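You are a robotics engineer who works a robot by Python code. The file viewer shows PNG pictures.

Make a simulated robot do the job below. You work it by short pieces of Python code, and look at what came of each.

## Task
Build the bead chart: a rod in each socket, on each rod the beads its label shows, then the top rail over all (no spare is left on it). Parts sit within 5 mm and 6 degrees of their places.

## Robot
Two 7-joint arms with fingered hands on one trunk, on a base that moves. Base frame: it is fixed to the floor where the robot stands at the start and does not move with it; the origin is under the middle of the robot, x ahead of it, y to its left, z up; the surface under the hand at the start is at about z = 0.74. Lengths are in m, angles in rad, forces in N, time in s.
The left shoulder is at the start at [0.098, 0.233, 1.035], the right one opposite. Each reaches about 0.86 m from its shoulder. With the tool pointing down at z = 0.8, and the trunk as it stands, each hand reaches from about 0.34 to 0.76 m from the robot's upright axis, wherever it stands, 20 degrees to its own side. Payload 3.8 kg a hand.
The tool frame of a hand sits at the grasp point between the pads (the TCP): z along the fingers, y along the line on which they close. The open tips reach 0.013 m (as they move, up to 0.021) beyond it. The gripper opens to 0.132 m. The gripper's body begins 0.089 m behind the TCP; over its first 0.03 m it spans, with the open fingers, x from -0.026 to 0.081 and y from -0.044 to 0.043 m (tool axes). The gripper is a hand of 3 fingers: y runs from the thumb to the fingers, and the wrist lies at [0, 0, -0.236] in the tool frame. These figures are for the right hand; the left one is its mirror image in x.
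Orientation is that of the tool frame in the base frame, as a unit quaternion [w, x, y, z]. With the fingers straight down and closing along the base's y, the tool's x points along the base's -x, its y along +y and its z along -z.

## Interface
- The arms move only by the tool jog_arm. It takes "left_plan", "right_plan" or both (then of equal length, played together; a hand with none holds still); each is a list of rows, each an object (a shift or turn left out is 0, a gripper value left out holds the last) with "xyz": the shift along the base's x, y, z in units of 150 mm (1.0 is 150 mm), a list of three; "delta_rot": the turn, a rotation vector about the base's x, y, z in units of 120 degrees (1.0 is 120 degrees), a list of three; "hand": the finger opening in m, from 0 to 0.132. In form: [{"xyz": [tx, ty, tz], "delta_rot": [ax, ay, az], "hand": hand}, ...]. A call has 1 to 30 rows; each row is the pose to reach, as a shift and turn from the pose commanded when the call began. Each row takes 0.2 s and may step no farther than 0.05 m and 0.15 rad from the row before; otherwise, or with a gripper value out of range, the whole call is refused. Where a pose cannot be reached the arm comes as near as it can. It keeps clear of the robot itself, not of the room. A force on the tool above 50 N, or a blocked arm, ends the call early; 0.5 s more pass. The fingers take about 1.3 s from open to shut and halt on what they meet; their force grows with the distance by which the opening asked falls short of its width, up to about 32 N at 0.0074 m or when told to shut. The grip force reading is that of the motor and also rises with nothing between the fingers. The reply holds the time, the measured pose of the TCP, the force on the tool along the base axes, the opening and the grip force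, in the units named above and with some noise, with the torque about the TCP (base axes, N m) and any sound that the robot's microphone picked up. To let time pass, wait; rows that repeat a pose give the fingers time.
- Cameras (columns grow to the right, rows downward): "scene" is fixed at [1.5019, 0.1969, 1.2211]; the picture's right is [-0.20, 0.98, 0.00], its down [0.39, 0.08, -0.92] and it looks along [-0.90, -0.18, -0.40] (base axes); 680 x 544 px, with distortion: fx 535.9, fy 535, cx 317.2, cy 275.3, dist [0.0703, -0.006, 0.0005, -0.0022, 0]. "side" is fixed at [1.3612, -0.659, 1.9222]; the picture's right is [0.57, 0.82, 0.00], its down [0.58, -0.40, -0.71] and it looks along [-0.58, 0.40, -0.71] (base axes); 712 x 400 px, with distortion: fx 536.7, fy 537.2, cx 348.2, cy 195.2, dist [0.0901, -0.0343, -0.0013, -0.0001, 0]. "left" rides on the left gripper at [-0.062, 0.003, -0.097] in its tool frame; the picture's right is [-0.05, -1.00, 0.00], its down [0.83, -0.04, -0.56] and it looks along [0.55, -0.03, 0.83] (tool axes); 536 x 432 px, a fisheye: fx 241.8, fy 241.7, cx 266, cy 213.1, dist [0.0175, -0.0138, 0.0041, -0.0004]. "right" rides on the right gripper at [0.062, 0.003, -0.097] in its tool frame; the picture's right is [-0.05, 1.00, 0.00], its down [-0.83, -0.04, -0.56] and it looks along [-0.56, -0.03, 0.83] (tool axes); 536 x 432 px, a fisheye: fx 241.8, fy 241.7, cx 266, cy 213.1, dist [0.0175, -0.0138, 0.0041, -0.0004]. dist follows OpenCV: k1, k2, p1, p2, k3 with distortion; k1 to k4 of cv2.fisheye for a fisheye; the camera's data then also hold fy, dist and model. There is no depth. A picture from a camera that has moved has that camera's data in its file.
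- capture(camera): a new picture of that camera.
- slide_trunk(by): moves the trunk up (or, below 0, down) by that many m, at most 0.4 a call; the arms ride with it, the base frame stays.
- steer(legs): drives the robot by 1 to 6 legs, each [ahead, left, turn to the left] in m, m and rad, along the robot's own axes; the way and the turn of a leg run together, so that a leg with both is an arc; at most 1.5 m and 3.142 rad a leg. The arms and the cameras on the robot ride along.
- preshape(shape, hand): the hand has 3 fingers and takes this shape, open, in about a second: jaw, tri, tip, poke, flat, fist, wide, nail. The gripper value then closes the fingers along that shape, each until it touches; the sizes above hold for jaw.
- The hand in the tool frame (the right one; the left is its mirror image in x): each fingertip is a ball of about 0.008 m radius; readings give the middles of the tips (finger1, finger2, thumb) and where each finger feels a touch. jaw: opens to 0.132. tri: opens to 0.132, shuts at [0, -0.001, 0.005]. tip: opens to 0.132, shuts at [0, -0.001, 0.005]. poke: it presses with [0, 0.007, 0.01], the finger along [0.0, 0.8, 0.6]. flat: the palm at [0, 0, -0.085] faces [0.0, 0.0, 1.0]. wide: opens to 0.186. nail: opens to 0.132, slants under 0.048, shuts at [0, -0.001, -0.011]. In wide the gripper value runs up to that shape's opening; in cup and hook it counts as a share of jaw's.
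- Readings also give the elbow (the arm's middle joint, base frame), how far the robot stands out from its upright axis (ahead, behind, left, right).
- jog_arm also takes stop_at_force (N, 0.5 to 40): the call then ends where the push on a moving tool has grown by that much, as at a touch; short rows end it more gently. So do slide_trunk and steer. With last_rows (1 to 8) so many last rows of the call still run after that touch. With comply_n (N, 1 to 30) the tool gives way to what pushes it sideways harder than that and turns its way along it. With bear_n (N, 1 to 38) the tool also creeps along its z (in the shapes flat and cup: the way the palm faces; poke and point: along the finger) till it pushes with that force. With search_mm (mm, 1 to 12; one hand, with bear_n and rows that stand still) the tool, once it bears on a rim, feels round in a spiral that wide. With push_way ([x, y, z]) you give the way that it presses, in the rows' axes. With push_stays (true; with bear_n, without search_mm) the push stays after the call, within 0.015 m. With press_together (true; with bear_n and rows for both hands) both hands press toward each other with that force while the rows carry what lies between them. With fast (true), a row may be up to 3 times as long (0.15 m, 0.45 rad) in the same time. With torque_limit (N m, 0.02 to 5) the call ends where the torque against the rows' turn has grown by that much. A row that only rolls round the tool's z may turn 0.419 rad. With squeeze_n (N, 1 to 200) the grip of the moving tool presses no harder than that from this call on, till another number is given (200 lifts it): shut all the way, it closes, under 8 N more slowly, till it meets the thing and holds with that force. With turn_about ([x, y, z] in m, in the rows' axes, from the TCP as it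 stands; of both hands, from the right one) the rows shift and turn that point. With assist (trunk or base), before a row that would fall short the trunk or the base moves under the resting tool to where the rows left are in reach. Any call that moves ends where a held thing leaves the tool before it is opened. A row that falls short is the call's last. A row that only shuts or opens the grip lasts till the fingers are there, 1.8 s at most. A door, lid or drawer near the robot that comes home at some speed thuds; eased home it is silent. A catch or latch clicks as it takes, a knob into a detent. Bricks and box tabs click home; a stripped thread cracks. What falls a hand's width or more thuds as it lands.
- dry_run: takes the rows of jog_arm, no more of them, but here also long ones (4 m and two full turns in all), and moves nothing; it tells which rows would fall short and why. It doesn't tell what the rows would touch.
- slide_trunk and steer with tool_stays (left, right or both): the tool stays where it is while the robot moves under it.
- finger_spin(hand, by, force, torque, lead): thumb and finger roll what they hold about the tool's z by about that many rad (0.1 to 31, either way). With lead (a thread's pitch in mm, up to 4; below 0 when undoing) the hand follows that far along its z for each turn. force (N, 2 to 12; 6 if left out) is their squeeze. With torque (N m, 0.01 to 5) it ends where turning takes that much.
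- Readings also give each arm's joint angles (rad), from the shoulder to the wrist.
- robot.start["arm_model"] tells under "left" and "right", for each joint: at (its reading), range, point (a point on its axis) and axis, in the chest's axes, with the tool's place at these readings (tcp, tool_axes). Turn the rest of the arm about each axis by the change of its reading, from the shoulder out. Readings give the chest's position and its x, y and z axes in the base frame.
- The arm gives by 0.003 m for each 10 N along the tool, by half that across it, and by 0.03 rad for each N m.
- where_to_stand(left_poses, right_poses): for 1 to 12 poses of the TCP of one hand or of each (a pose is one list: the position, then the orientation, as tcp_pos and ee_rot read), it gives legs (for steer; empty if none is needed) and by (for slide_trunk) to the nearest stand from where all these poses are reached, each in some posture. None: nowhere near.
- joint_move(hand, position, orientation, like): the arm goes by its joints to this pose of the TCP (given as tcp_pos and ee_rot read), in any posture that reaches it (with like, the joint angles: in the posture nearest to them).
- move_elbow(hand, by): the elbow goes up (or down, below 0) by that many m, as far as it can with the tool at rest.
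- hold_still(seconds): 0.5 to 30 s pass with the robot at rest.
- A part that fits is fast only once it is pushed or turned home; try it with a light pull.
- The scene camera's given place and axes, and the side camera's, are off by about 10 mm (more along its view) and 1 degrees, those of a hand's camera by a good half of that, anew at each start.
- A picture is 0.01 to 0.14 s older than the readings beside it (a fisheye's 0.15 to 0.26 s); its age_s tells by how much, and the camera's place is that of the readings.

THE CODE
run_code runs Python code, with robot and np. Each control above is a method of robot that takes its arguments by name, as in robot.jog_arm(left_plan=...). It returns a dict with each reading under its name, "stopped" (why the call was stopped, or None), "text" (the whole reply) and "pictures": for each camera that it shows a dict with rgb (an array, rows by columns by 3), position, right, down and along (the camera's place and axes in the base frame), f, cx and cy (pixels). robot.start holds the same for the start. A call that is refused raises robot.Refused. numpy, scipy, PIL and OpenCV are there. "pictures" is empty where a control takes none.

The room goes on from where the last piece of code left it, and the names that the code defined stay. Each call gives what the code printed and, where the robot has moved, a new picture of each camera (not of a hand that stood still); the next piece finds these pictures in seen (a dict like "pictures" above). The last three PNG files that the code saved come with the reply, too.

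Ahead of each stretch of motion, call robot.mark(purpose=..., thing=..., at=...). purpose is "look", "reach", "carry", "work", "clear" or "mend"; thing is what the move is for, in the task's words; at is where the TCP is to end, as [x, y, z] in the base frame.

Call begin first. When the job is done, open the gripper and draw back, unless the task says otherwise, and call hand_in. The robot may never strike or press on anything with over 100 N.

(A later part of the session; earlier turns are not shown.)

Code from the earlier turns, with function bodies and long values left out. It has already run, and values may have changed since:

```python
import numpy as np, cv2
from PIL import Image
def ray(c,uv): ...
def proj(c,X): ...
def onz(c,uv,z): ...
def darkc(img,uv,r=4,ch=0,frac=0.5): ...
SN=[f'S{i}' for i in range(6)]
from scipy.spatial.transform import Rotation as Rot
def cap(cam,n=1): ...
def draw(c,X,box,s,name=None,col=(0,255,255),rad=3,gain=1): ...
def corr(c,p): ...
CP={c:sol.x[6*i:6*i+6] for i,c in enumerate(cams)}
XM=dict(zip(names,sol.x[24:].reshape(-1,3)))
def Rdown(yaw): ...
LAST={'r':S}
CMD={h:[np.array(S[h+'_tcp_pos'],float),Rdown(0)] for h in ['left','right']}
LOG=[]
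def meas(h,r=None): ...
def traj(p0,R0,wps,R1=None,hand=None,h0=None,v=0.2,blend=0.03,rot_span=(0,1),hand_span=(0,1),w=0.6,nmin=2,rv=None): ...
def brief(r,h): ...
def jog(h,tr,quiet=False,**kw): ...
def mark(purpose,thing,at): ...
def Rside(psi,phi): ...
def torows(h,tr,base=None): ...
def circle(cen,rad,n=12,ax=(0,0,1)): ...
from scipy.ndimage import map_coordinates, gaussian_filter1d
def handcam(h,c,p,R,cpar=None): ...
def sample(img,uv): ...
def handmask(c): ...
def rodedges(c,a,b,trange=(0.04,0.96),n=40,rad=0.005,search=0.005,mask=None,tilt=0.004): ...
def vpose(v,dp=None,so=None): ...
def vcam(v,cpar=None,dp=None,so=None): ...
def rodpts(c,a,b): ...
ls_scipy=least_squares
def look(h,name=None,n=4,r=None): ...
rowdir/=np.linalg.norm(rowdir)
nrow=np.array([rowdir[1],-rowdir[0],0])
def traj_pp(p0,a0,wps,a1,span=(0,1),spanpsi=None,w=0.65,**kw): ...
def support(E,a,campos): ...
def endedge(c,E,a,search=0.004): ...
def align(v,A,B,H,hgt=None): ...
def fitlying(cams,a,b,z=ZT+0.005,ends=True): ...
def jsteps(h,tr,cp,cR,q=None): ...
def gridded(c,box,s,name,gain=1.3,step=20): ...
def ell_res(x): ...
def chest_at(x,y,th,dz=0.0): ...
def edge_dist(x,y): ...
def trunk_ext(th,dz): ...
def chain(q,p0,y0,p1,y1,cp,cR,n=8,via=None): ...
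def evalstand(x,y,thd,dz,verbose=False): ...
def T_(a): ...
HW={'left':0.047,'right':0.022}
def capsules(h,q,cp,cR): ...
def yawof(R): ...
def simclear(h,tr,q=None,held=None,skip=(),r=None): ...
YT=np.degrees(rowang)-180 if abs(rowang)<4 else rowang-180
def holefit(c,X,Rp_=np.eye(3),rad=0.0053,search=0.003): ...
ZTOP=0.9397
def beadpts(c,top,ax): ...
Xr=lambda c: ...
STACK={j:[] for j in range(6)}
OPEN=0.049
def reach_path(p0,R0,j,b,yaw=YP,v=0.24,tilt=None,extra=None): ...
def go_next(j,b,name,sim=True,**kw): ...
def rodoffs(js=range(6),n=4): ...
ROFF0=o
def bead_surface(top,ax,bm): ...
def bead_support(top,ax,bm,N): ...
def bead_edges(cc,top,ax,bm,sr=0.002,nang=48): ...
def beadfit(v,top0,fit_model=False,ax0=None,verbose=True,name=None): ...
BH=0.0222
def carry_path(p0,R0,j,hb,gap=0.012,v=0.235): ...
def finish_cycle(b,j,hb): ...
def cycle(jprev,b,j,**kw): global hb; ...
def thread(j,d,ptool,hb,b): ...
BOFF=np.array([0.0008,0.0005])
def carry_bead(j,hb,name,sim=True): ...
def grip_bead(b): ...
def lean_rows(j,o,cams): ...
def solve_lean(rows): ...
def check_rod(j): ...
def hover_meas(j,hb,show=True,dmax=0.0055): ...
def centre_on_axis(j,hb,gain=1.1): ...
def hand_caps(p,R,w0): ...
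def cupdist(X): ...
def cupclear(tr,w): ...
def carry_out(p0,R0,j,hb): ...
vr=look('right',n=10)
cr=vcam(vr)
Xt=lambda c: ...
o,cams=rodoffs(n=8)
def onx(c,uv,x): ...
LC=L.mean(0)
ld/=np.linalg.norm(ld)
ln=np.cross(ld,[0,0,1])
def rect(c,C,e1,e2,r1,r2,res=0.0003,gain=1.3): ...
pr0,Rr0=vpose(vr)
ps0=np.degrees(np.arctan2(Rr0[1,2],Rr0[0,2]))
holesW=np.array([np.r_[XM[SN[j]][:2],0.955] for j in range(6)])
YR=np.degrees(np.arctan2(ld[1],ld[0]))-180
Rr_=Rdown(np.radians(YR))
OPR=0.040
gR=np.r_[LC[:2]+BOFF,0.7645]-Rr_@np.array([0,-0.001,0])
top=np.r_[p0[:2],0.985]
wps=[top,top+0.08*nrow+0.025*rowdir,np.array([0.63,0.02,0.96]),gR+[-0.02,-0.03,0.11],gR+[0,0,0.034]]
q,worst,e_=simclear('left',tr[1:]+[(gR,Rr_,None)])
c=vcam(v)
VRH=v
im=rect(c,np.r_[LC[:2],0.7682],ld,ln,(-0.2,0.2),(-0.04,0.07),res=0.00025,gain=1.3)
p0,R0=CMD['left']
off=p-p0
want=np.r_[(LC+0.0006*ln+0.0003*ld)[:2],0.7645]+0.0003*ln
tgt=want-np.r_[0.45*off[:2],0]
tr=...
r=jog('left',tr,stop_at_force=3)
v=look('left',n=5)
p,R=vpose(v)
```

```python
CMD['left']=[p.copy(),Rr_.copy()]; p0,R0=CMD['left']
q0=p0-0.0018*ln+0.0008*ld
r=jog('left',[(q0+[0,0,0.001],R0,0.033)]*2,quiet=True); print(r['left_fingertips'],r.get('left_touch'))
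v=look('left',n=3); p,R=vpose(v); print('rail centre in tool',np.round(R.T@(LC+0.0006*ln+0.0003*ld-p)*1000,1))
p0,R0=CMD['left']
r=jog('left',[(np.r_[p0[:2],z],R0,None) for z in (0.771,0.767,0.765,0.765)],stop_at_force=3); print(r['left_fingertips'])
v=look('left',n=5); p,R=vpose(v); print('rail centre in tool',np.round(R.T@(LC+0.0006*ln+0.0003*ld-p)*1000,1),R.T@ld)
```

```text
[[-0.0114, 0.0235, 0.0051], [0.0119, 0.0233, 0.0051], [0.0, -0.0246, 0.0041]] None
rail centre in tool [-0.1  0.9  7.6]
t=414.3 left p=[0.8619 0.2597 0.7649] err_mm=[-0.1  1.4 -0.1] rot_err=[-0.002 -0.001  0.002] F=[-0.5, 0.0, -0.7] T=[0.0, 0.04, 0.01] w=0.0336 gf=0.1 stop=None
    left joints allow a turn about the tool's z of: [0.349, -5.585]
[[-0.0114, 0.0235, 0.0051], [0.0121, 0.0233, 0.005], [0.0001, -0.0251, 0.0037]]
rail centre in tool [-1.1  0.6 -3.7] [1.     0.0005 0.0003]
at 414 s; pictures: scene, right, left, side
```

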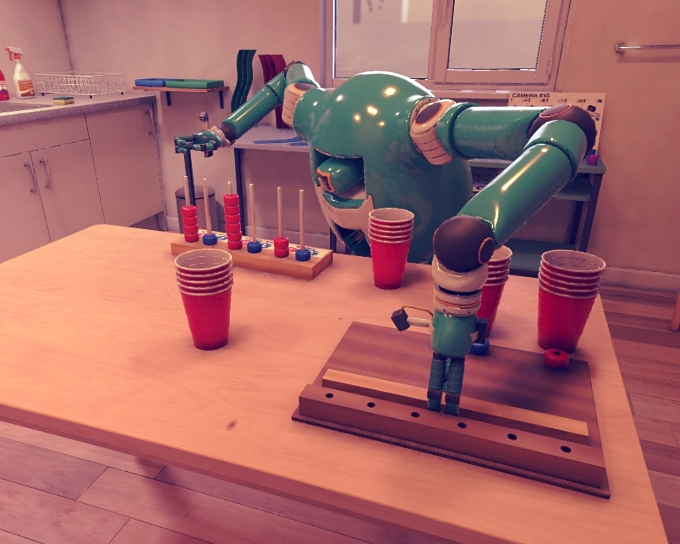

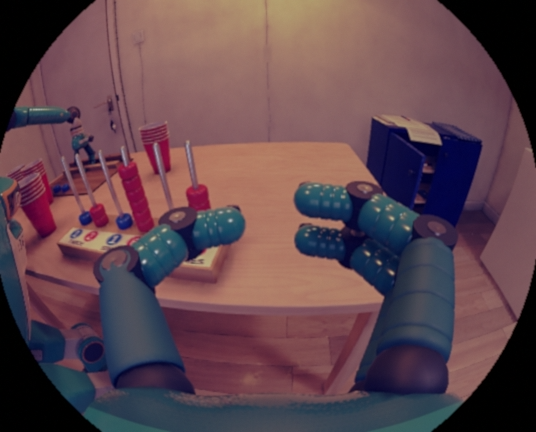

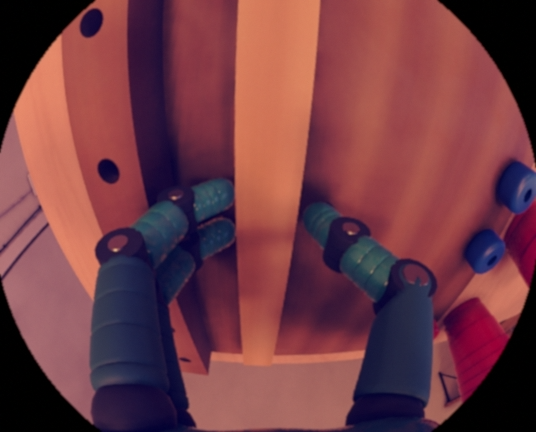

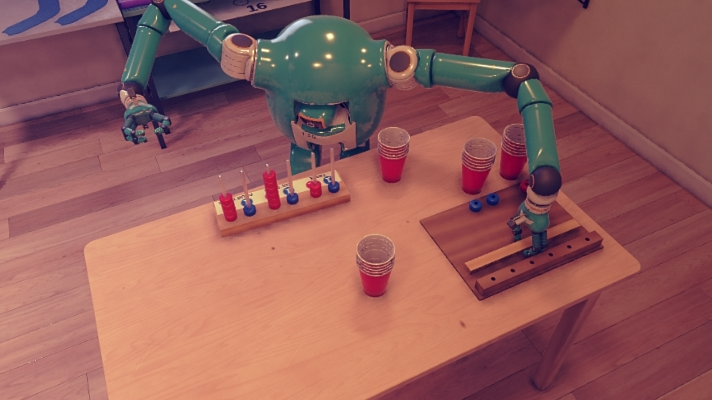

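```python
VR0=v
p0,R0=CMD['left']; r=jog('left',[(p0,R0,0.0)]*2,squeeze_n=16); print(r['left_fingertips'])
def edge_pts(c,a,b,nrm,n=30,sr=0.002,mask=None,sign=0):
    """3D points of an image edge near the segment a-b, searched along nrm"""
    img=c['rgb'].astype(np.float32); o=np.arange(-sr-0.001,sr+0.001,0.00005); out=[]; H_,W_=img.shape[:2]; dl=(b-a)/(n-1)
    for t in np.linspace(0,1,n):
        X=a+(b-a)*t+o[:,None]*nrm; uv=proj(c,X)
        if uv.min()<3 or uv[:,0].max()>W_-4 or uv[:,1].max()>H_-4: continue
        if c['model']=='fisheye' and np.hypot(uv[:,0]-c['cx'],uv[:,1]-c['cy']).max()>255: continue
        if mask is not None and mask[np.round(uv[:,1]).astype(int),np.round(uv[:,0]).astype(int)].any(): continue
        pr=np.mean([sample(img,proj(c,X+dl*f)) for f in (-0.3,0,0.3)],0); px=np.linalg.norm(uv[-1]-uv[0])/len(o)
        gv=gaussian_filter1d(pr,0.5/px,axis=0,order=1)/px; g=np.linalg.norm(gv,axis=1) if sign==0 else sign*gv.sum(1)/1.7
        k=20+g[20:-20].argmax()
        if g[k]<4 or k in (20,len(o)-21): continue
        ww=np.clip(g-0.6*g[k],0,None)*(np.abs(o-o[k])<max(0.001,1.5*0.00005/px)); out.append(a+(b-a)*t+nrm*(ww*o).sum()/ww.sum())
    return np.array(out).reshape(-1,3)
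RW,RL,RH=0.0286,0.3606,0.0205
def railpose(x):
    Rb=Rot.from_rotvec([0,x[4],x[3]]).as_matrix(); return np.array(x[:3]),Rb
def railfit(v,x0,fitw=False,verbose=True,name=None,sz=0.001):
    """top-face centre and axes of the rail in the tool frame: x=(cx,cy,cz,yaw,pitch)"""
    cc=handcam('left',v['c'],np.zeros(3),np.eye(3)); m=handmask(cc); o=cc['position']; x=np.r_[x0,RW]
    for it in range(3):
        C,Rb=railpose(x); ex,ey,ez=Rb.T; sr=0.004 if it==0 else 0.0012; obs=[]
        for sg in (-1,1):
            E=edge_pts(cc,C+sg*x[5]/2*ey-0.11*ex,C+sg*x[5]/2*ey+0.17*ex,ey,n=57,sr=sr,mask=m); obs.append((sg,(E-o)/np.linalg.norm(E-o,axis=1,keepdims=True),E))
        Ee=edge_pts(cc,C+RL/2*ex-0.01*ey,C+RL/2*ex+0.01*ey,ex,n=7,sr=0.012 if it==0 else 0.006)
        def f(y):
            C,Rb=railpose(y); ex,ey,ez=Rb.T; r=[[(y[0]-x0[0])/0.0007,(y[2]-x0[2])/sz,(y[4]-x0[4])/0.05,(y[5]-RW)/(0.002 if fitw else 1e-5)]]
            for sg,D,E in obs:
                n=np.cross(ex,C+sg*y[5]/2*ey-o); n/=np.linalg.norm(n); r.append(D@n*cc['f']/0.25)
            if len(Ee)>2:
                n=np.cross(ey,C+RL/2*ex-o); n/=np.linalg.norm(n); D=(Ee-o)/np.linalg.norm(Ee-o,axis=1,keepdims=True); r.append(D@n*cc['f']/0.6)
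            return np.concatenate(r)
        s=ls_scipy(f,x,loss='soft_l1',x_scale=[.001,.001,.001,.01,.01,.001]); x=s.x
    if verbose: print('rail in tool',np.round(x[:3]*1000,2),'yaw,pitch deg',np.round(np.degrees(x[3:5]),2),'w',round(x[5]*1000,2),[len(o_[1]) for o_ in obs],len(Ee),'med res',round(np.median(np.abs(s.fun[4:]))*0.25,2))
    if name: draw(cc,np.vstack([obs[0][2],obs[1][2],Ee]),(190,0,350,400),3,name,rad=2,gain=1.2)
    return x
p_,R_=vpose(VR0); c0=R_.T@(LC+0.0006*ln+0.0003*ld-p_)
x=railfit(VR0,np.r_[c0,0,0],fitw=True,sz=0.0002); RW=x[5]
p_,R_=vpose(VRH); railfit(VRH,np.r_[R_.T@(LC+0.0006*ln+0.0003*ld-p_),0,0],fitw=True,sz=0.0002)
v=look('left',n=6); xr=railfit(v,x[:5],name='a.png')[:5]
```

```text
t=415.4 left p=[0.8619 0.2597 0.7648] err_mm=[-0.1  1.4 -0.2] rot_err=[-0.002 -0.001  0.002] F=[-0.1, 0.3, 0.5] T=[0.01, 0.02, 0.03] w=0.0245 gf=16.6 stop=None
    left_mean force: [0.33, -0.1, 0.23] | left_touch: [[-0.012, 0.0146, 0.0051], [0.0118, 0.0141, 0.0051], [-0.0002, -0.0144, 0.0033]] | right_mean force: [0.14, 0.12, -0.21] | left joints allow a turn about the tool's z of: [0.349, -5.585]
[[-0.0125, 0.0201, 0.005], [0.0125, 0.019, 0.0049], [0.0001, -0.0201, 0.004]]
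rail in tool [-1.42  1.37 -3.67] yaw,pitch deg [0.01 0.01] w 28.27 [44, 42] 7 med res 0.07
rail in tool [ 7.77 -4.29 30.36] yaw,pitch deg [0.05 0.26] w 28.51 [54, 46] 7 med res 0.06
rail in tool [-1.48  0.12 -4.85] yaw,pitch deg [0.01 0.01] w 28.27 [45, 42] 7 med res 0.07
at 415 s; pictures: scene, left, side, a.png
```

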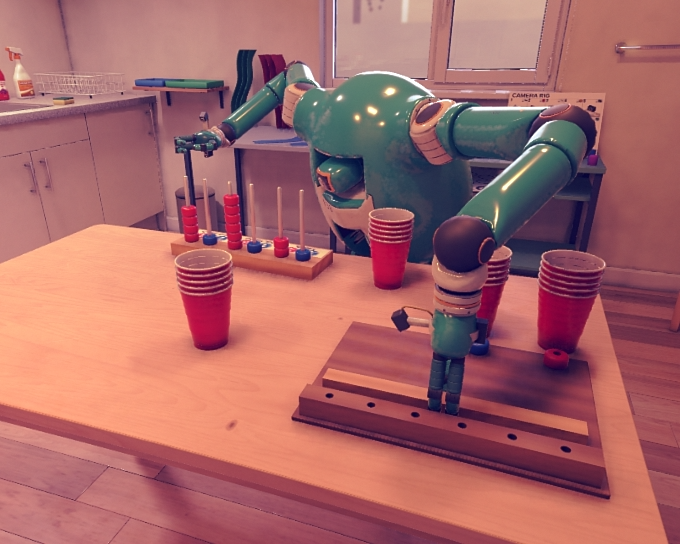

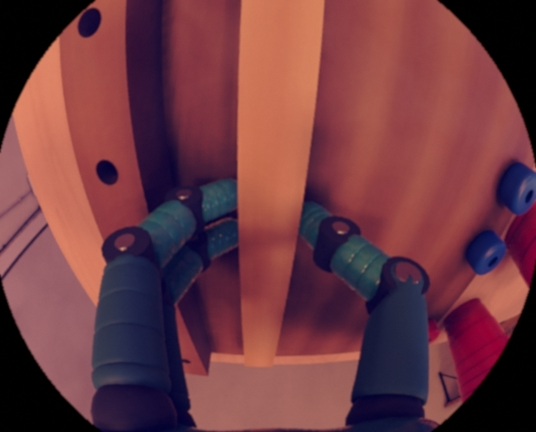

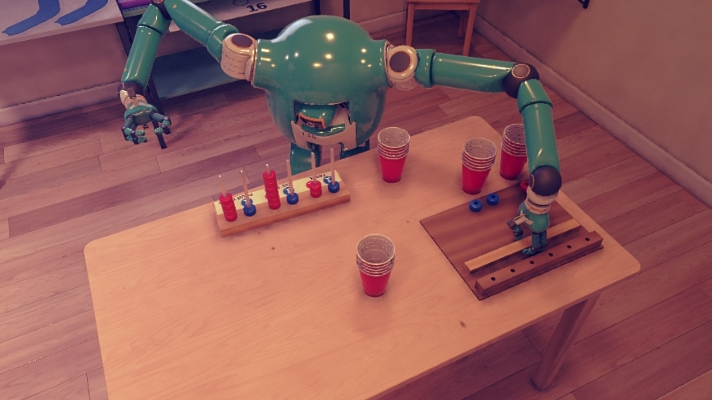

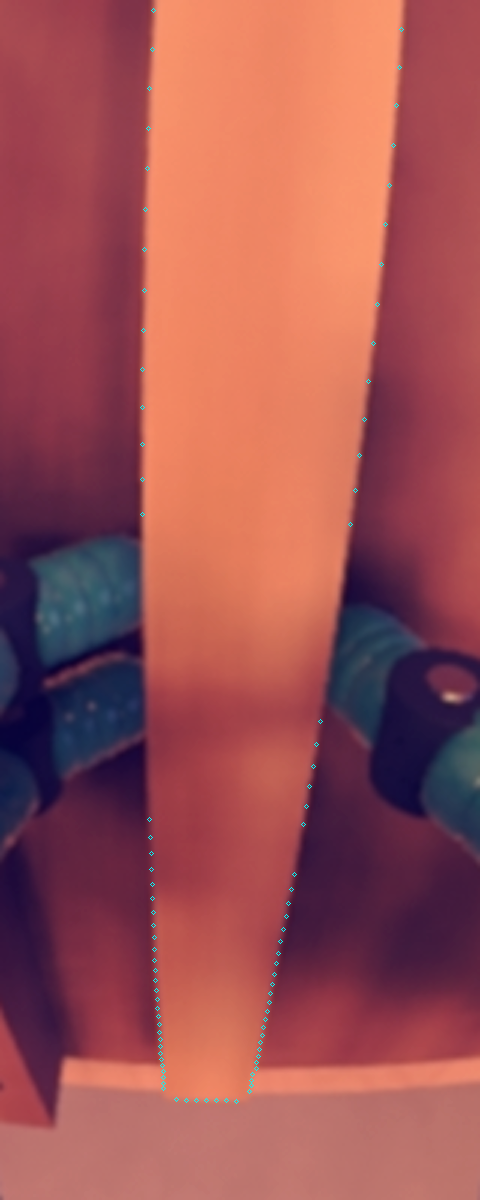

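```python
SC=np.mean([XM[SN[j]] for j in range(6)],0); print(SC,[round(float((XM[SN[j]]-SC)@rowdir),4) for j in range(6)],[round(float((XM[SN[j]]-SC)@nrow),4) for j in range(6)])
p0,R0=CMD['left']; Rt=Rdown(np.radians(YT))
tgtR=np.r_[SC[:2]+[-0.0008,-0.001],ZTOP+0.016+RH]-Rt@xr[:3]
wps=[p0+[-0.001,0,0.07],np.array([0.80,0.19,0.955]),np.array([0.62,-0.01,0.99]),tgtR+0.07*nrow+0.02*rowdir+[0,0,0.012],tgtR]
trL=traj(p0,R0,wps,Rt,v=0.17,blend=[0.03,0.06,0.08,0.05],rot_span=(0.2,0.8)); trL=[(p0+[0,0,0.003],R0,None)]+trL+[trL[-1]]*2; print(len(trL))
HW['left']=0.025; held=(np.array([-0.17,0,0.006]),np.array([0.17,0,0.006]),0.0175)
q,worst,e_=simclear('left',trL,held=held); print(q)
vr=look('right',n=3); CMD['right']=[vr['p'].copy(),vr['R'].copy()]; pr0=vr['p']
VIEWP=np.array([0.185,-0.315,0.80])
trR=traj_pp(pr0,(ps0,0),[np.array([0.13,-0.39,0.85]),VIEWP],(0,-28),v=0.075); print(len(trR))
n_=len(trL); trR=[(pr0,CMD['right'][1],None)]*(n_-len(trR)-3)+trR+[trR[-1]]*3
q,w_,e_=simclear('right',trR); print(q)
print(robot.dry_run(left_plan=torows('left',trL),right_plan=torows('right',trR))['text'])
```

```text
[ 0.3533 -0.1987  0.7746] [-0.155, -0.1002, -0.0274, 0.0274, 0.1001, 0.155] [0.0, -0.0, -0.0, -0.0, 0.0, 0.0]
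30
sim 30 rows err 0.0001 margin (0.19, 6, 17) step 0.1 [('set0', (0.003, 'held', 27)), ('table', (0.004, 'held', 0)), ('set3', (0.022, 'f2b', 27)), ('set2', (0.022, 'f1b', 27)), ('set5', (0.023, 'held', 25))] elbow [0.56 0.01 1.16]
[ 2.3055  0.4482 -1.1622  1.7051 -1.2908  1.702  -0.9455]
18
sim 30 rows err 0.0001 margin (0.02, 1, 8) step 0.07 [('table', (0.034, 'f2a', 26)), ('set0', (0.223, 'thb', 9)), ('set2', (0.289, 'upper', 24))] elbow [-0.23 -0.2   0.87]
[-0.2976  0.7354 -0.0737  1.8708  0.1649  1.1541  1.9741]
every row is in reach
left fingertips at the last pose, as now bent (base frame): [[0.367, -0.213, 0.966], [0.373, -0.189, 0.966], [0.331, -0.191, 0.967]]
right fingertips at the last pose, as now bent (base frame): [[0.169, -0.333, 0.804], [0.181, -0.334, 0.783], [0.174, -0.295, 0.793]]
at 415 s; pictures: scene, side
```

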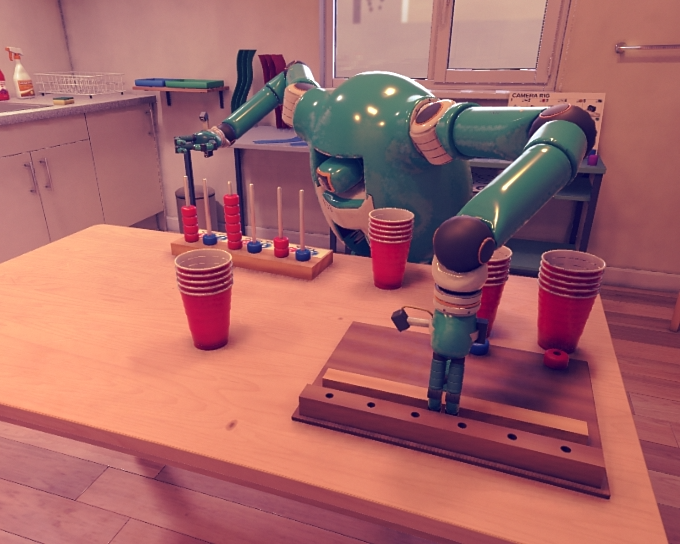

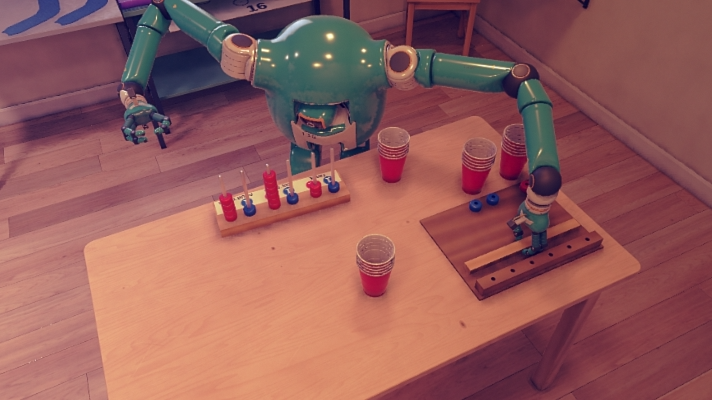

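```python
mark('carry','top rail',tgtR-[0,0,0.028])
p0,R0=CMD['left']
r=jog('left',[(p0+[0,0,z]-ln*min(z,0.02)*0.05,R0,None) for z in (0.003,0.012,0.028,0.046,0.058,0.06)]); print(r['left_fingertips'])
v=look('left',n=5); xr=railfit(v,xr,name='a.png')[:5]
```

```text
t=417.0 left p=[0.8603 0.2602 0.8249] err_mm=[-0.7  1.8 -0.1] rot_err=[-0.002 -0.001  0.002] F=[0.1, -0.6, -1.7] T=[0.0, -0.02, 0.01] w=0.0244 gf=15.7 stop=None
    left_touch: [[-0.0123, 0.0147, 0.0054], [0.0127, 0.0134, 0.005], [0.0, -0.0143, 0.0044]] | left joints allow a turn about the tool's z of: [0.349, -5.585]
[[-0.0125, 0.0201, 0.005], [0.0125, 0.019, 0.0049], [0.0001, -0.0201, 0.004]]
rail in tool [-0.28  0.25 -4.81] yaw,pitch deg [0.03 0.15] w 28.27 [46, 46] 7 med res 0.08
at 417 s; pictures: scene, left, side, a.png
```

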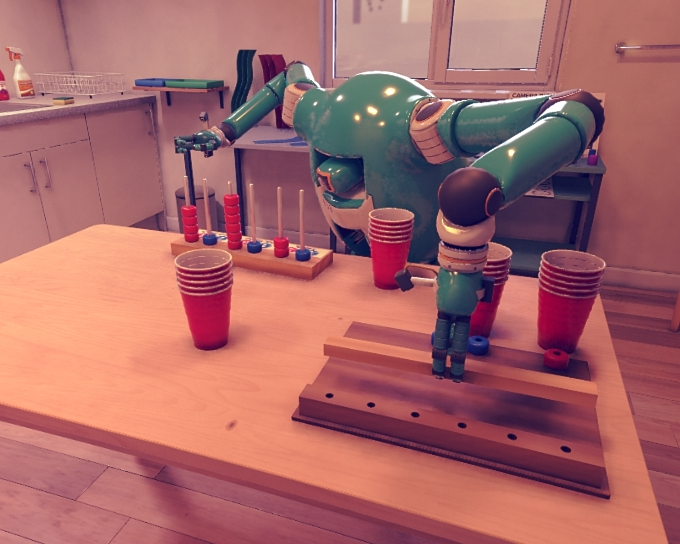

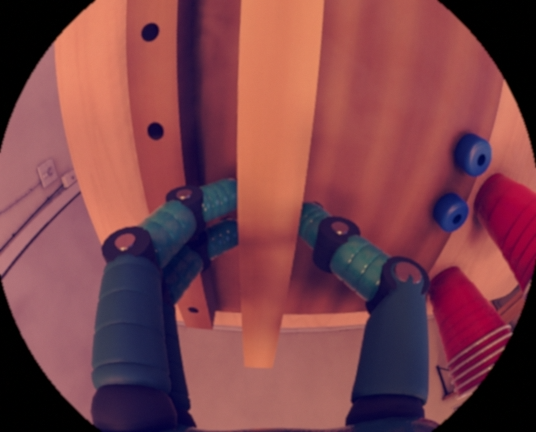

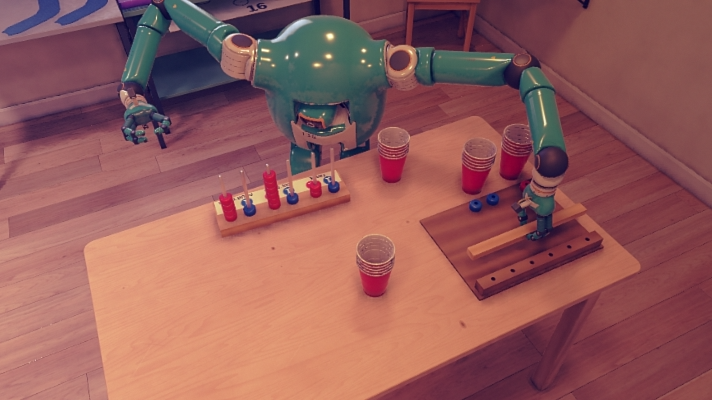

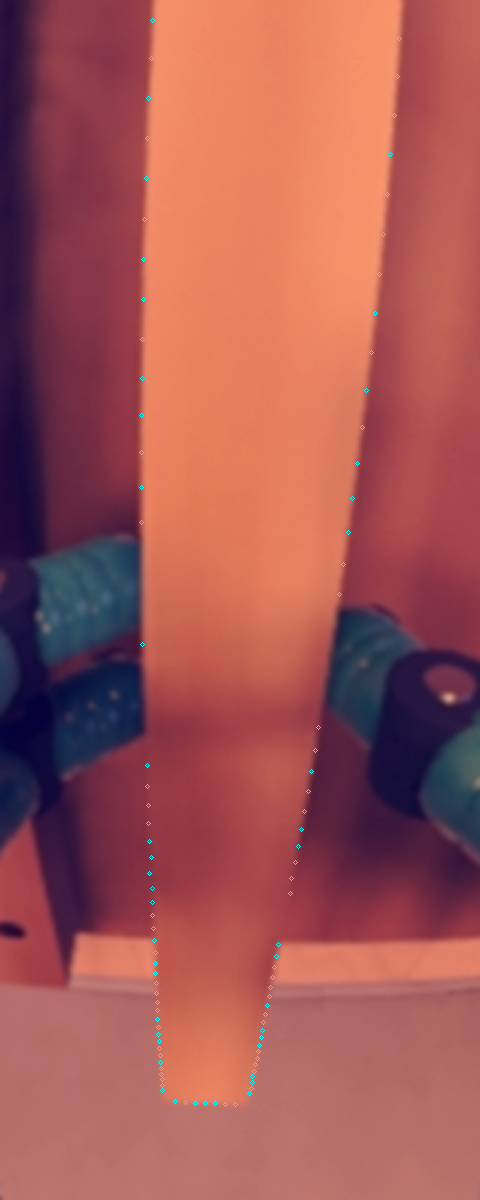

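```python
xr[0]=-0.0011
def jog2(trL,trR,**kw):
    r=robot.jog_arm(left_plan=torows('left',trL),right_plan=torows('right',trR),**kw); LAST['r']=r; LOG.append(('both',trL,kw,{k:v for k,v in r.items() if k!='pictures'}))
    for h,tr in (('left',trL),('right',trR)):
        CMD[h]=[meas(h,r)[0] if r['stopped'] else tr[-1][0].copy(),tr[-1][1].copy()]; brief(r,h)
    return r
p0,R0=CMD['left']; tgtR=np.r_[SC[:2]+[-0.0008,-0.001],ZTOP+0.017+RH]-Rt@xr[:3]
wps=[np.array([0.82,0.215,0.945]),np.array([0.62,-0.01,0.99]),tgtR+0.07*nrow+0.02*rowdir+[0,0,0.012],tgtR]
trL=traj(p0,R0,wps,Rt,v=0.17,blend=[0.06,0.08,0.05],rot_span=(0.1,0.8)); trL+=[trL[-1]]*2
q,worst,e_=simclear('left',trL,held=held); print({k:v_ for k,v_ in worst.items() if k.startswith('cup')})
assert all(d>0.02 for on,(d,n,k) in worst.items() if on.startswith('cup'))
trR=traj_pp(pr0,(ps0,0),[np.array([0.13,-0.39,0.85]),VIEWP],(0,-28),v=0.075)
n_=len(trL); trR=[(pr0,CMD['right'][1],None)]*(n_-len(trR)-4)+trR+[trR[-1]]*4
r=jog2(trL,trR)
v=look('left',n=6); xr2=railfit(v,xr)[:5]; vr=look('right',n=10); cr=vcam(vr)
draw(cr,None,(70,30,360,190),6,'a.png',gain=1.5);
```

```text
sim 27 rows err 0.0002 margin (0.18, 6, 14) step 0.1 [('set0', (0.004, 'held', 24)), ('set3', (0.023, 'f2b', 24)), ('set2', (0.023, 'f1b', 24)), ('set5', (0.024, 'held', 22)), ('set1', (0.05, 'held', 21))] elbow [0.56 0.01 1.16]
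{'cupA': (0.114, 'upper', 0), 'cupB': (0.143, 'tha', 2), 'cupC': (0.174, 'fore', 2), 'cupD': (0.056, 'held', 8)}
t=422.4 left p=[ 0.3503 -0.1958  0.9748] err_mm=[-2.2  2.8  2.4] rot_err=[-0.002 -0.001  0.005] F=[0.2, -0.2, -1.6] T=[0.01, 0.02, 0.03] w=0.0244 gf=16.3 stop=None
    left_mean force: [-0.65, 0.14, -1.31] | left_touch: [[-0.0121, 0.0136, 0.0052], [0.0124, 0.0139, 0.0048], [-0.0001, -0.0131, 0.0039]] | right_mean force: [-0.15, 0.08, 0.66] | left joints allow a turn about the tool's z of: [2.094, -4.363] | right joints allow a turn about the tool's z of: [1.571, -3.142]
t=422.4 right p=[ 0.1844 -0.3145  0.7992] err_mm=[-0.6  0.5 -0.8] rot_err=[-0.002  0.005  0.004] F=[-0.2, 0.4, 0.2] T=[0.01, -0.04, -0.03] w=0.0218 gf=0.1 stop=None
    left_mean force: [-0.65, 0.14, -1.31] | left_touch: [[-0.0121, 0.0136, 0.0052], [0.0124, 0.0139, 0.0048], [-0.0001, -0.0131, 0.0039]] | right_mean force: [-0.15, 0.08, 0.66] | left joints allow a turn about the tool's z of: [2.094, -4.363] | right joints allow a turn about the tool's z of: [1.571, -3.142]
rail in tool [-0.03  0.26 -4.6 ] yaw,pitch deg [-0.08  0.46] w 28.27 [47, 42] 7 med res 0.21
at 422 s; pictures: scene, right, left, side, a.png
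```

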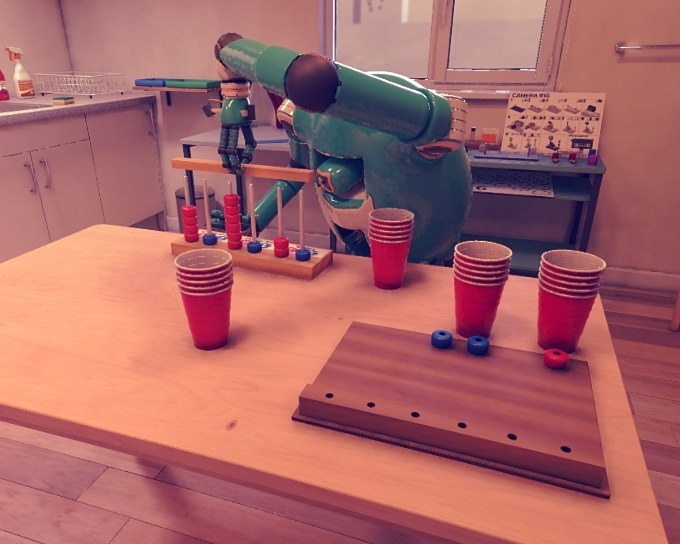

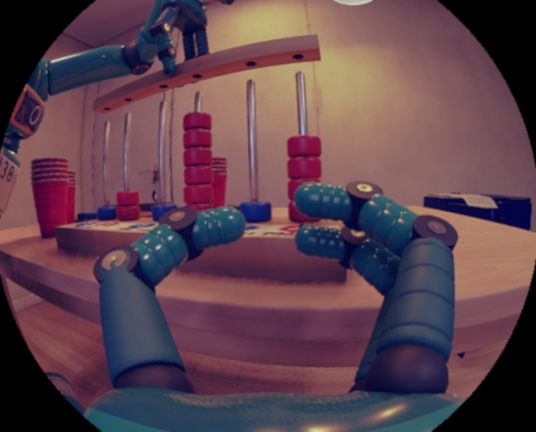

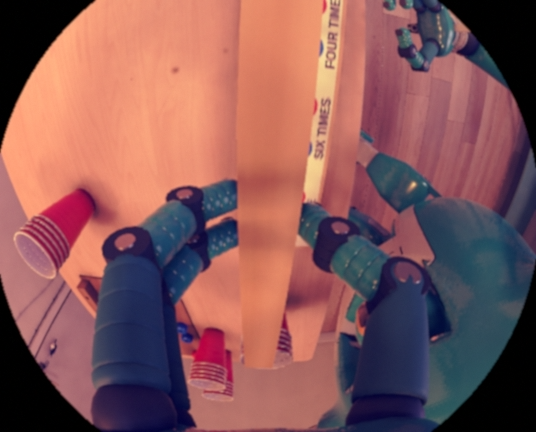

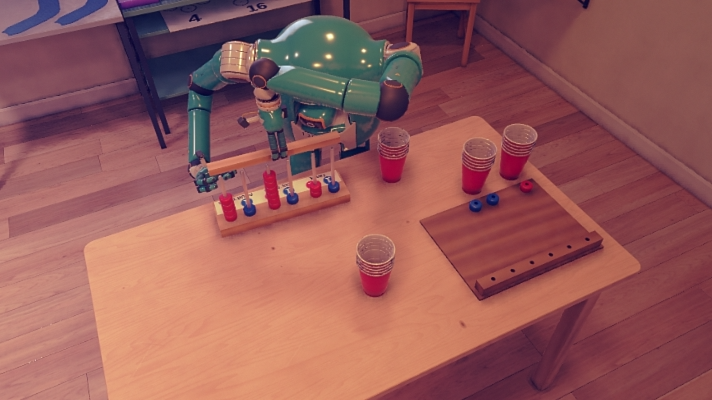

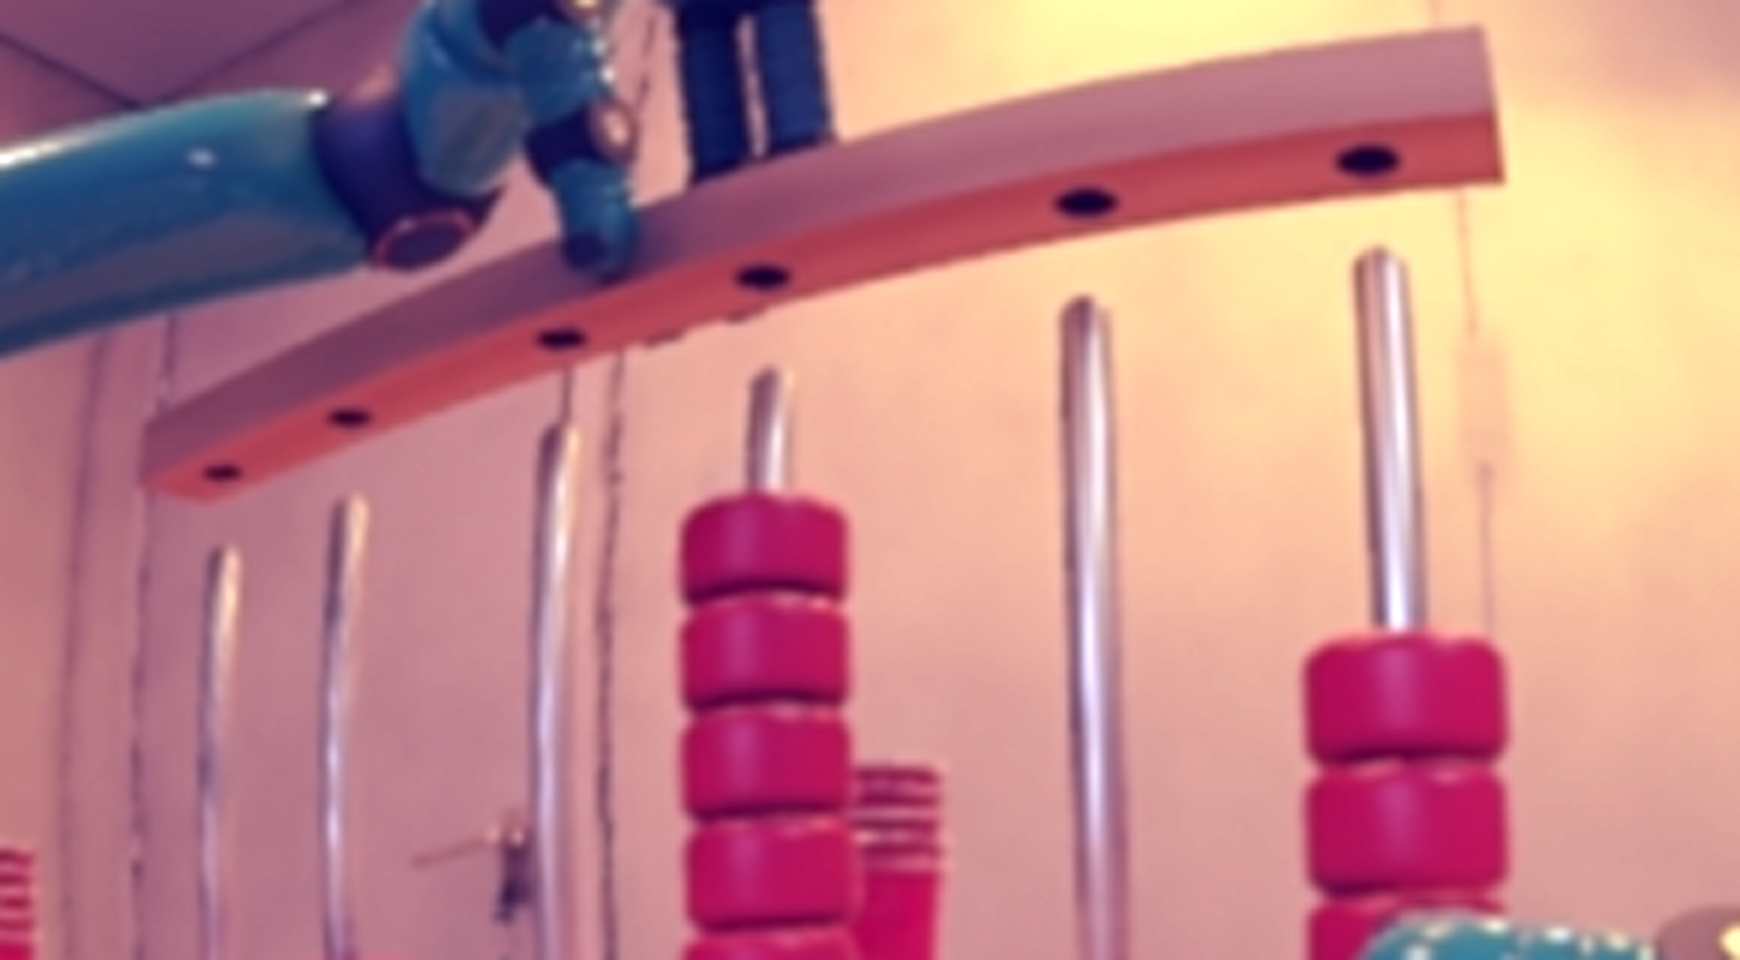

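```python
cs=corr(cap('scene',10),CP['scene']); cd=corr(cap('side',10),CP['side'])
SP=np.array([-0.155,-0.1,-0.0275,0.0275,0.1,0.155])
def rail_world(v,xr):
    p,R=vpose(v); C,Rb=railpose(xr); return p+R@C,R@Rb     # top centre; axes: x along the row, z down
def rail_holes(C,Rw): return C+Rw[:,2]*RH+SP[:,None]*Rw[:,0]
xr2[0]=-0.0008
Cw,Rw=rail_world(v,xr2); print(Cw,Rw[:,0],Rw[:,2]); HW0=rail_holes(Cw,Rw)
def holes_uv(cam,HW0,Rw):
    out=[]
    for j in range(6):
        u=darkc(cam['rgb'],proj(cam,HW0[j])[0],5); u=darkc(cam['rgb'],u,5.5 if j<2 else 4.5)
        X=onz(cam,u,HW0[j][2])[0]; Hh,rr,n,sd=holefit(cam,X,Rw,rad=0.0058,search=0.0025)
        print(j,np.round(u,2),np.round(u-proj(cam,HW0[j])[0],2),'fit',np.round(proj(cam,Hh)[0]-u,2) if Hh is not None else None,round(rr*2000,2),n); out.append(u)
    return np.array(out)
UH=holes_uv(cr,HW0,Rw)
# width of each hole across the view, against the rod's width in the same picture
for j in range(6):
    X=onz(cr,UH[j],HW0[j][2])[0]; sd=np.cross([0,0,1],X-cr['position']); sd/=np.linalg.norm(sd); o=np.arange(-0.011,0.011,0.00005)
    pr=sample(cr['rgb'].astype(np.float32),proj(cr,X+o[:,None]*sd))[:,0]; lin=(pr/255)**2.2
    half=(pr.min()+np.median(np.r_[pr[:30],pr[-30:]]))/2; hl=(lin.min()+np.median(np.r_[lin[:30],lin[-30:]]))/2
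    print(j,'hole width',round((pr<half).sum()*0.05,2),round((lin<hl).sum()*0.05,2),end=' | ')
ims=[]
for j in range(6):
    u=np.round(UH[j]).astype(int); s=XM[SN[j]]
    ims.append(draw(cr,np.r_[rodpts(cr,s,s+[0,0,0.165]),circle(HW0[j],0.0058,12)],(u[0]-11,u[1]-8,u[0]+11,u[1]+34),14,rad=2,gain=1.4,col=(0,255,255)))
Image.fromarray(np.hstack(ims[::-1])).save('a.png')
```

```text
[ 0.3501 -0.1973  0.979 ] [0.2419 0.9703 0.0066] [ 0.004   0.0058 -1.    ]
0 [297.5   56.27] [ 2.38 -1.34] fit [0.03 0.04] 11.11 36
1 [250.53  63.31] [ 2.08 -1.24] fit [0.02 0.08] 11.16 36
2 [196.69  75.72] [ 1.72 -1.12] fit [-0.03  0.03] 10.98 36
3 [163.09  86.  ] [ 1.44 -0.97] fit [0.03 0.03] 10.87 36
4 [127.72  99.15] [ 1.15 -0.71] fit [0.07 0.04] 11.16 36
5 [106.61 108.32] [ 1.07 -0.45] fit [-0.04  0.05] 11.06 31
0 hole width 10.75 12.1 | 1 hole width 10.65 12.2 | 2 hole width 10.2 11.85 | 3 hole width 10.3 11.8 | 4 hole width 9.85 11.2 | 5 hole width 9.8 10.8 |
at 422 s; pictures: a.png
```

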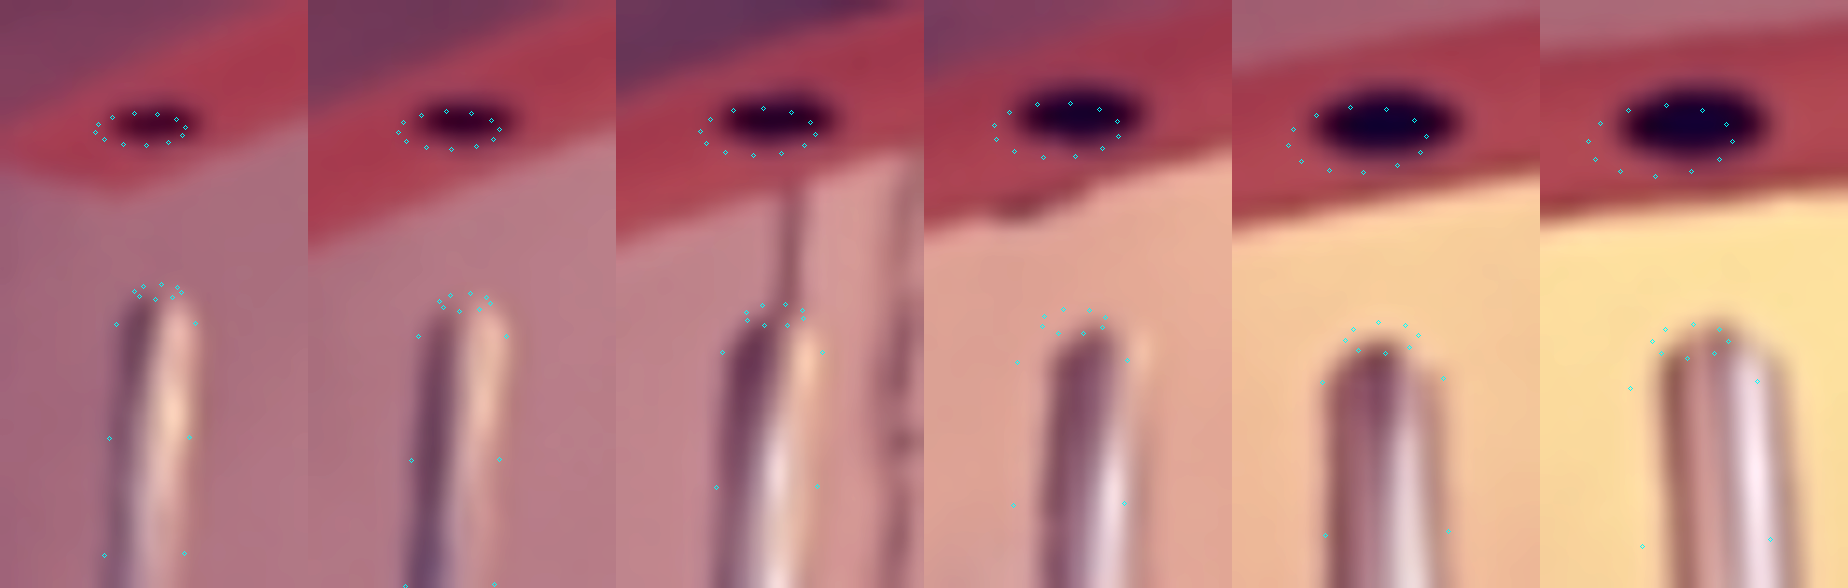

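```python
cr_old=cams['right']; ROFFN,_c=rodoffs(n=8)
def rod_obs(cam,j,top,search=0.004,end=True):
    s=XM[SN[j]]; t0=(BH*len(STACK[j])+0.012)/0.165; m=handmask(cam) if j<2 and False else None
    E=rodedges(cam,s,top,trange=(t0,0.962),n=max(8,int((0.962-t0)*40)),search=search,tilt=0.005)
    if E is None or len(E)<4: return None,None,None
    ax=(top-s)/np.linalg.norm(top-s); sd=np.cross(ax,top-cam['position']); sd/=np.linalg.norm(sd); co=np.polyfit(E[:,2],E[:,4],1) if len(E)>8 else [0,np.median(E[:,4])]
    ub=endedge(cam,top+sd*np.polyval(co,1),ax,0.004)[0] if end else None
    return E[:,:2],ub,E
STACK[5]=['B04']
TOP=np.array([XM[SN[j]]+[0,0,0.1651] for j in range(6)]); TOP[0,:2]+=[-0.002,-0.0015]; TOP[2,:2]+=[0,-0.0025]; TOP[4,:2]+=[-0.0012,0]
def joint_fit(cr,v,xr,TOP,UH,extra_old=True,verbose=True,lean_prior=None):
    Cw,Rw=rail_world(v,xr); ob=[rod_obs(cr,j,TOP[j]) for j in range(6)]
    oo=[rod_obs(cr_old,j,TOP[j],end=False) for j in range(5)]+[(None,None,None)]
    if verbose: print('n edges',[None if o[0] is None else (len(o[0]),round(float(np.median(o[2][:,3]))*1000,1)) for o in ob],[None if o[0] is None else len(o[0]) for o in oo])
    def unpack(x):
        cam=corr(cr,x[:6]); T=np.c_[x[6:18].reshape(6,2),np.full(6,x[18])]; M=np.array([XM[SN[j]] for j in range(6)]); M[:,:2]+=x[19:31].reshape(6,2)
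        C=Cw+x[31:34]; Rr=Rot.from_rotvec(x[34:37]).as_matrix()@Rw; return cam,T,M,C,Rr,corr(cr_old,x[37:43])
    S_=np.array([XM[SN[j]][:2] for j in range(6)])
    def f(x):
        cam,T,M,C,Rr,co=unpack(x); r=[x[:3]/0.0012,x[3:6]/0.004,x[37:40]/0.0012,x[40:43]/0.004,[(x[18]-ZTOP)/0.0005],x[19:31]/0.0003,
           ((T[:,:2]-S_).ravel()/0.002 if lean_prior is None else (T[:,:2]-lean_prior).ravel()/0.0005),[x[31:34]@nrow/0.0008,x[31:34]@rowdir/0.002,x[33]/0.0015],[x[36]/0.003,x[34:37]@nrow/0.008,x[34:37]@rowdir/0.02]]
        for j in range(6):
            ax=(T[j]-M[j])/np.linalg.norm(T[j]-M[j])
            for cm,(uv,ub,E) in ((cam,ob[j]),(co,oo[j])):
                if uv is not None and 0.009<np.median(E[:,3])<0.0122:
                    n=np.cross(ax,M[j]-cm['position']); n/=np.linalg.norm(n); r.append((ray(cm,uv)@n)*cm['f']/(0.15*np.sqrt(len(uv))))
                if ub is not None:
                    X,e_,d=support(T[j],ax,cm['position']); r.append([((ray(cm,ub)[0]-(X-cm['position'])/np.linalg.norm(X-cm['position']))@e_)*cm['f']/0.45])
            if lean_prior is None:
                t0=min(0.9,max(0.55,(0.024*len(STACK[j])+0.008)/0.165)); tm=(t0+0.965)/2
                for nm,cm in (('scene',cs),('side',cd)):
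                    if (j,nm) in ROFFN and (j,nm) in ROFF0 and abs(ROFF0[(j,nm)])<0.003:
                        sd=np.cross([0,0,1],M[j]-cm['position']); sd/=np.linalg.norm(sd); r.append([(sd@(M[j]+(T[j]-M[j])*tm-XM[SN[j]])-(ROFFN[(j,nm)]-0.5*ROFF0[(j,nm)]))/0.0004])
        r.append((proj(cam,rail_holes(C,Rr))-UH).ravel()/0.15)
        return np.concatenate(r)
    x0=np.r_[np.zeros(6),TOP[:,:2].ravel(),ZTOP,np.zeros(12),np.zeros(12)]
    s=ls_scipy(f,x0,loss='soft_l1',x_scale=0.001); cam,T,M,C,Rr,co=unpack(s.x); Hs=rail_holes(C,Rr)
    cov=np.linalg.inv(s.jac.T@s.jac); rn=np.stack([nrow[:2],rowdir[:2]],1)
    if verbose:
        print('cost',round(2*s.cost,1),'cam',np.round(s.x[:6]*1000,1),'rail corr',np.round(s.x[31:37]*1000,1),'ztop',round(s.x[18],4))
        print('lean (n,row)',np.round((T[:,:2]-S_)@rn*1000,1).tolist(),'sd',np.round(np.sqrt(np.diag(cov))[6:18]*1000,1))
        print('tip-hole (n,row)',np.round((T-Hs)[:,:2]@rn*1000,1).tolist(),'gap',np.round((Hs-T)[:,2]*1000,1))
        print('hole resid px',np.round(proj(cam,Hs)-UH,2).tolist())
    return cam,T,Hs,C,Rr
cam,T,Hs,C,Rr=joint_fit(cr,v,xr2,TOP,UH)
cam,T,Hs,C,Rr=joint_fit(cr,v,xr2,T,UH)
print({k:round(float(ROFFN[k]-ROFF0[k])*1000,1) for k in ROFFN if k in ROFF0 and k[1]!='right'})
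def boxpts(C,Rr):
    P_=[]
    for sy in (-1,1):
        for z in (0,RH): P_+=[C+Rr@np.array([t,sy*RW/2,z]) for t in np.linspace(-RL/2,RL/2,19)]
    return np.array(P_)
draw(cam,np.vstack([rodpts(cam,XM[SN[j]],T[j]) for j in range(6)]+[circle(h_,0.0055,8) for h_ in Hs]+[boxpts(C,Rr)]),(85,25,330,150),7,'a.png',rad=2,gain=1.4)
Image.fromarray(np.vstack([draw(cs,boxpts(C,Rr),(165,150,325,200),10,rad=2,gain=1.1,col=(0,0,255)),draw(cd,boxpts(C,Rr),(200,120,360,185),10,rad=2,gain=1.1,col=(0,0,255))])).save('b.png')
```

```text
n edges [(14, 10.4), (28, 10.0), (6, 10.4), (12, 9.7), (11, 9.4), (12, 8.9)] [13, 20, 8, 18, 20, None]
cost 126.1 cam [-0.4 -1.2 -2.  -4.6 -3.2  4.2] rail corr [-2.3 -2.3  1.2  2.8 10.   0.3] ztop 0.9393
lean (n,row) [[-2.7, -2.3], [1.7, 0.7], [3.7, -0.1], [1.9, 0.8], [-1.8, -0.5], [0.1, 0.9]] sd [1.3 0.5 1.1 0.5 0.8 0.3 1.2 0.8 1.  0.6 1.8 1.2]
tip-hole (n,row) [[1.6, -0.2], [6.3, 2.7], [8.8, 2.1], [7.4, 2.9], [4.1, 1.8], [6.3, 3.1]] gap [19.4 19.8 20.3 20.7 21.2 21.6]
hole resid px [[-0.07, -0.01], [0.02, -0.03], [0.02, 0.03], [0.03, 0.06], [0.04, 0.03], [-0.04, -0.06]]
n edges [(14, 10.4), (29, 10.0), (6, 10.6), (16, 9.7), (11, 9.4), (12, 8.8)] [13, 20, 8, 18, 21, None]
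cost 132.6 cam [-0.3 -1.2 -2.3 -4.4 -3.4  4.4] rail corr [-2.7 -2.3  1.3  3.1 10.3  0.4] ztop 0.9394
lean (n,row) [[-2.8, -2.4], [1.5, 0.7], [3.7, -0.1], [3.4, 0.3], [-2.1, -0.4], [0.0, 0.9]] sd [1.3 0.5 1.1 0.5 0.8 0.3 1.5 1.  1.  0.6 1.8 1.2]
tip-hole (n,row) [[1.8, -0.2], [6.5, 2.8], [9.2, 2.2], [9.2, 2.4], [4.2, 2.0], [6.7, 3.2]] gap [19.4 19.7 20.3 20.6 21.2 21.6]
hole resid px [[-0.07, -0.01], [0.02, -0.03], [0.02, 0.03], [0.03, 0.06], [0.04, 0.03], [-0.04, -0.06]]
{(0, 'scene'): 0.1, (1, 'scene'): -0.0, (1, 'side'): -0.2, (2, 'side'): -0.7, (3, 'side'): -0.4, (4, 'side'): 0.8, (5, 'side'): -1.2}
at 422 s; pictures: a.png, b.png
```

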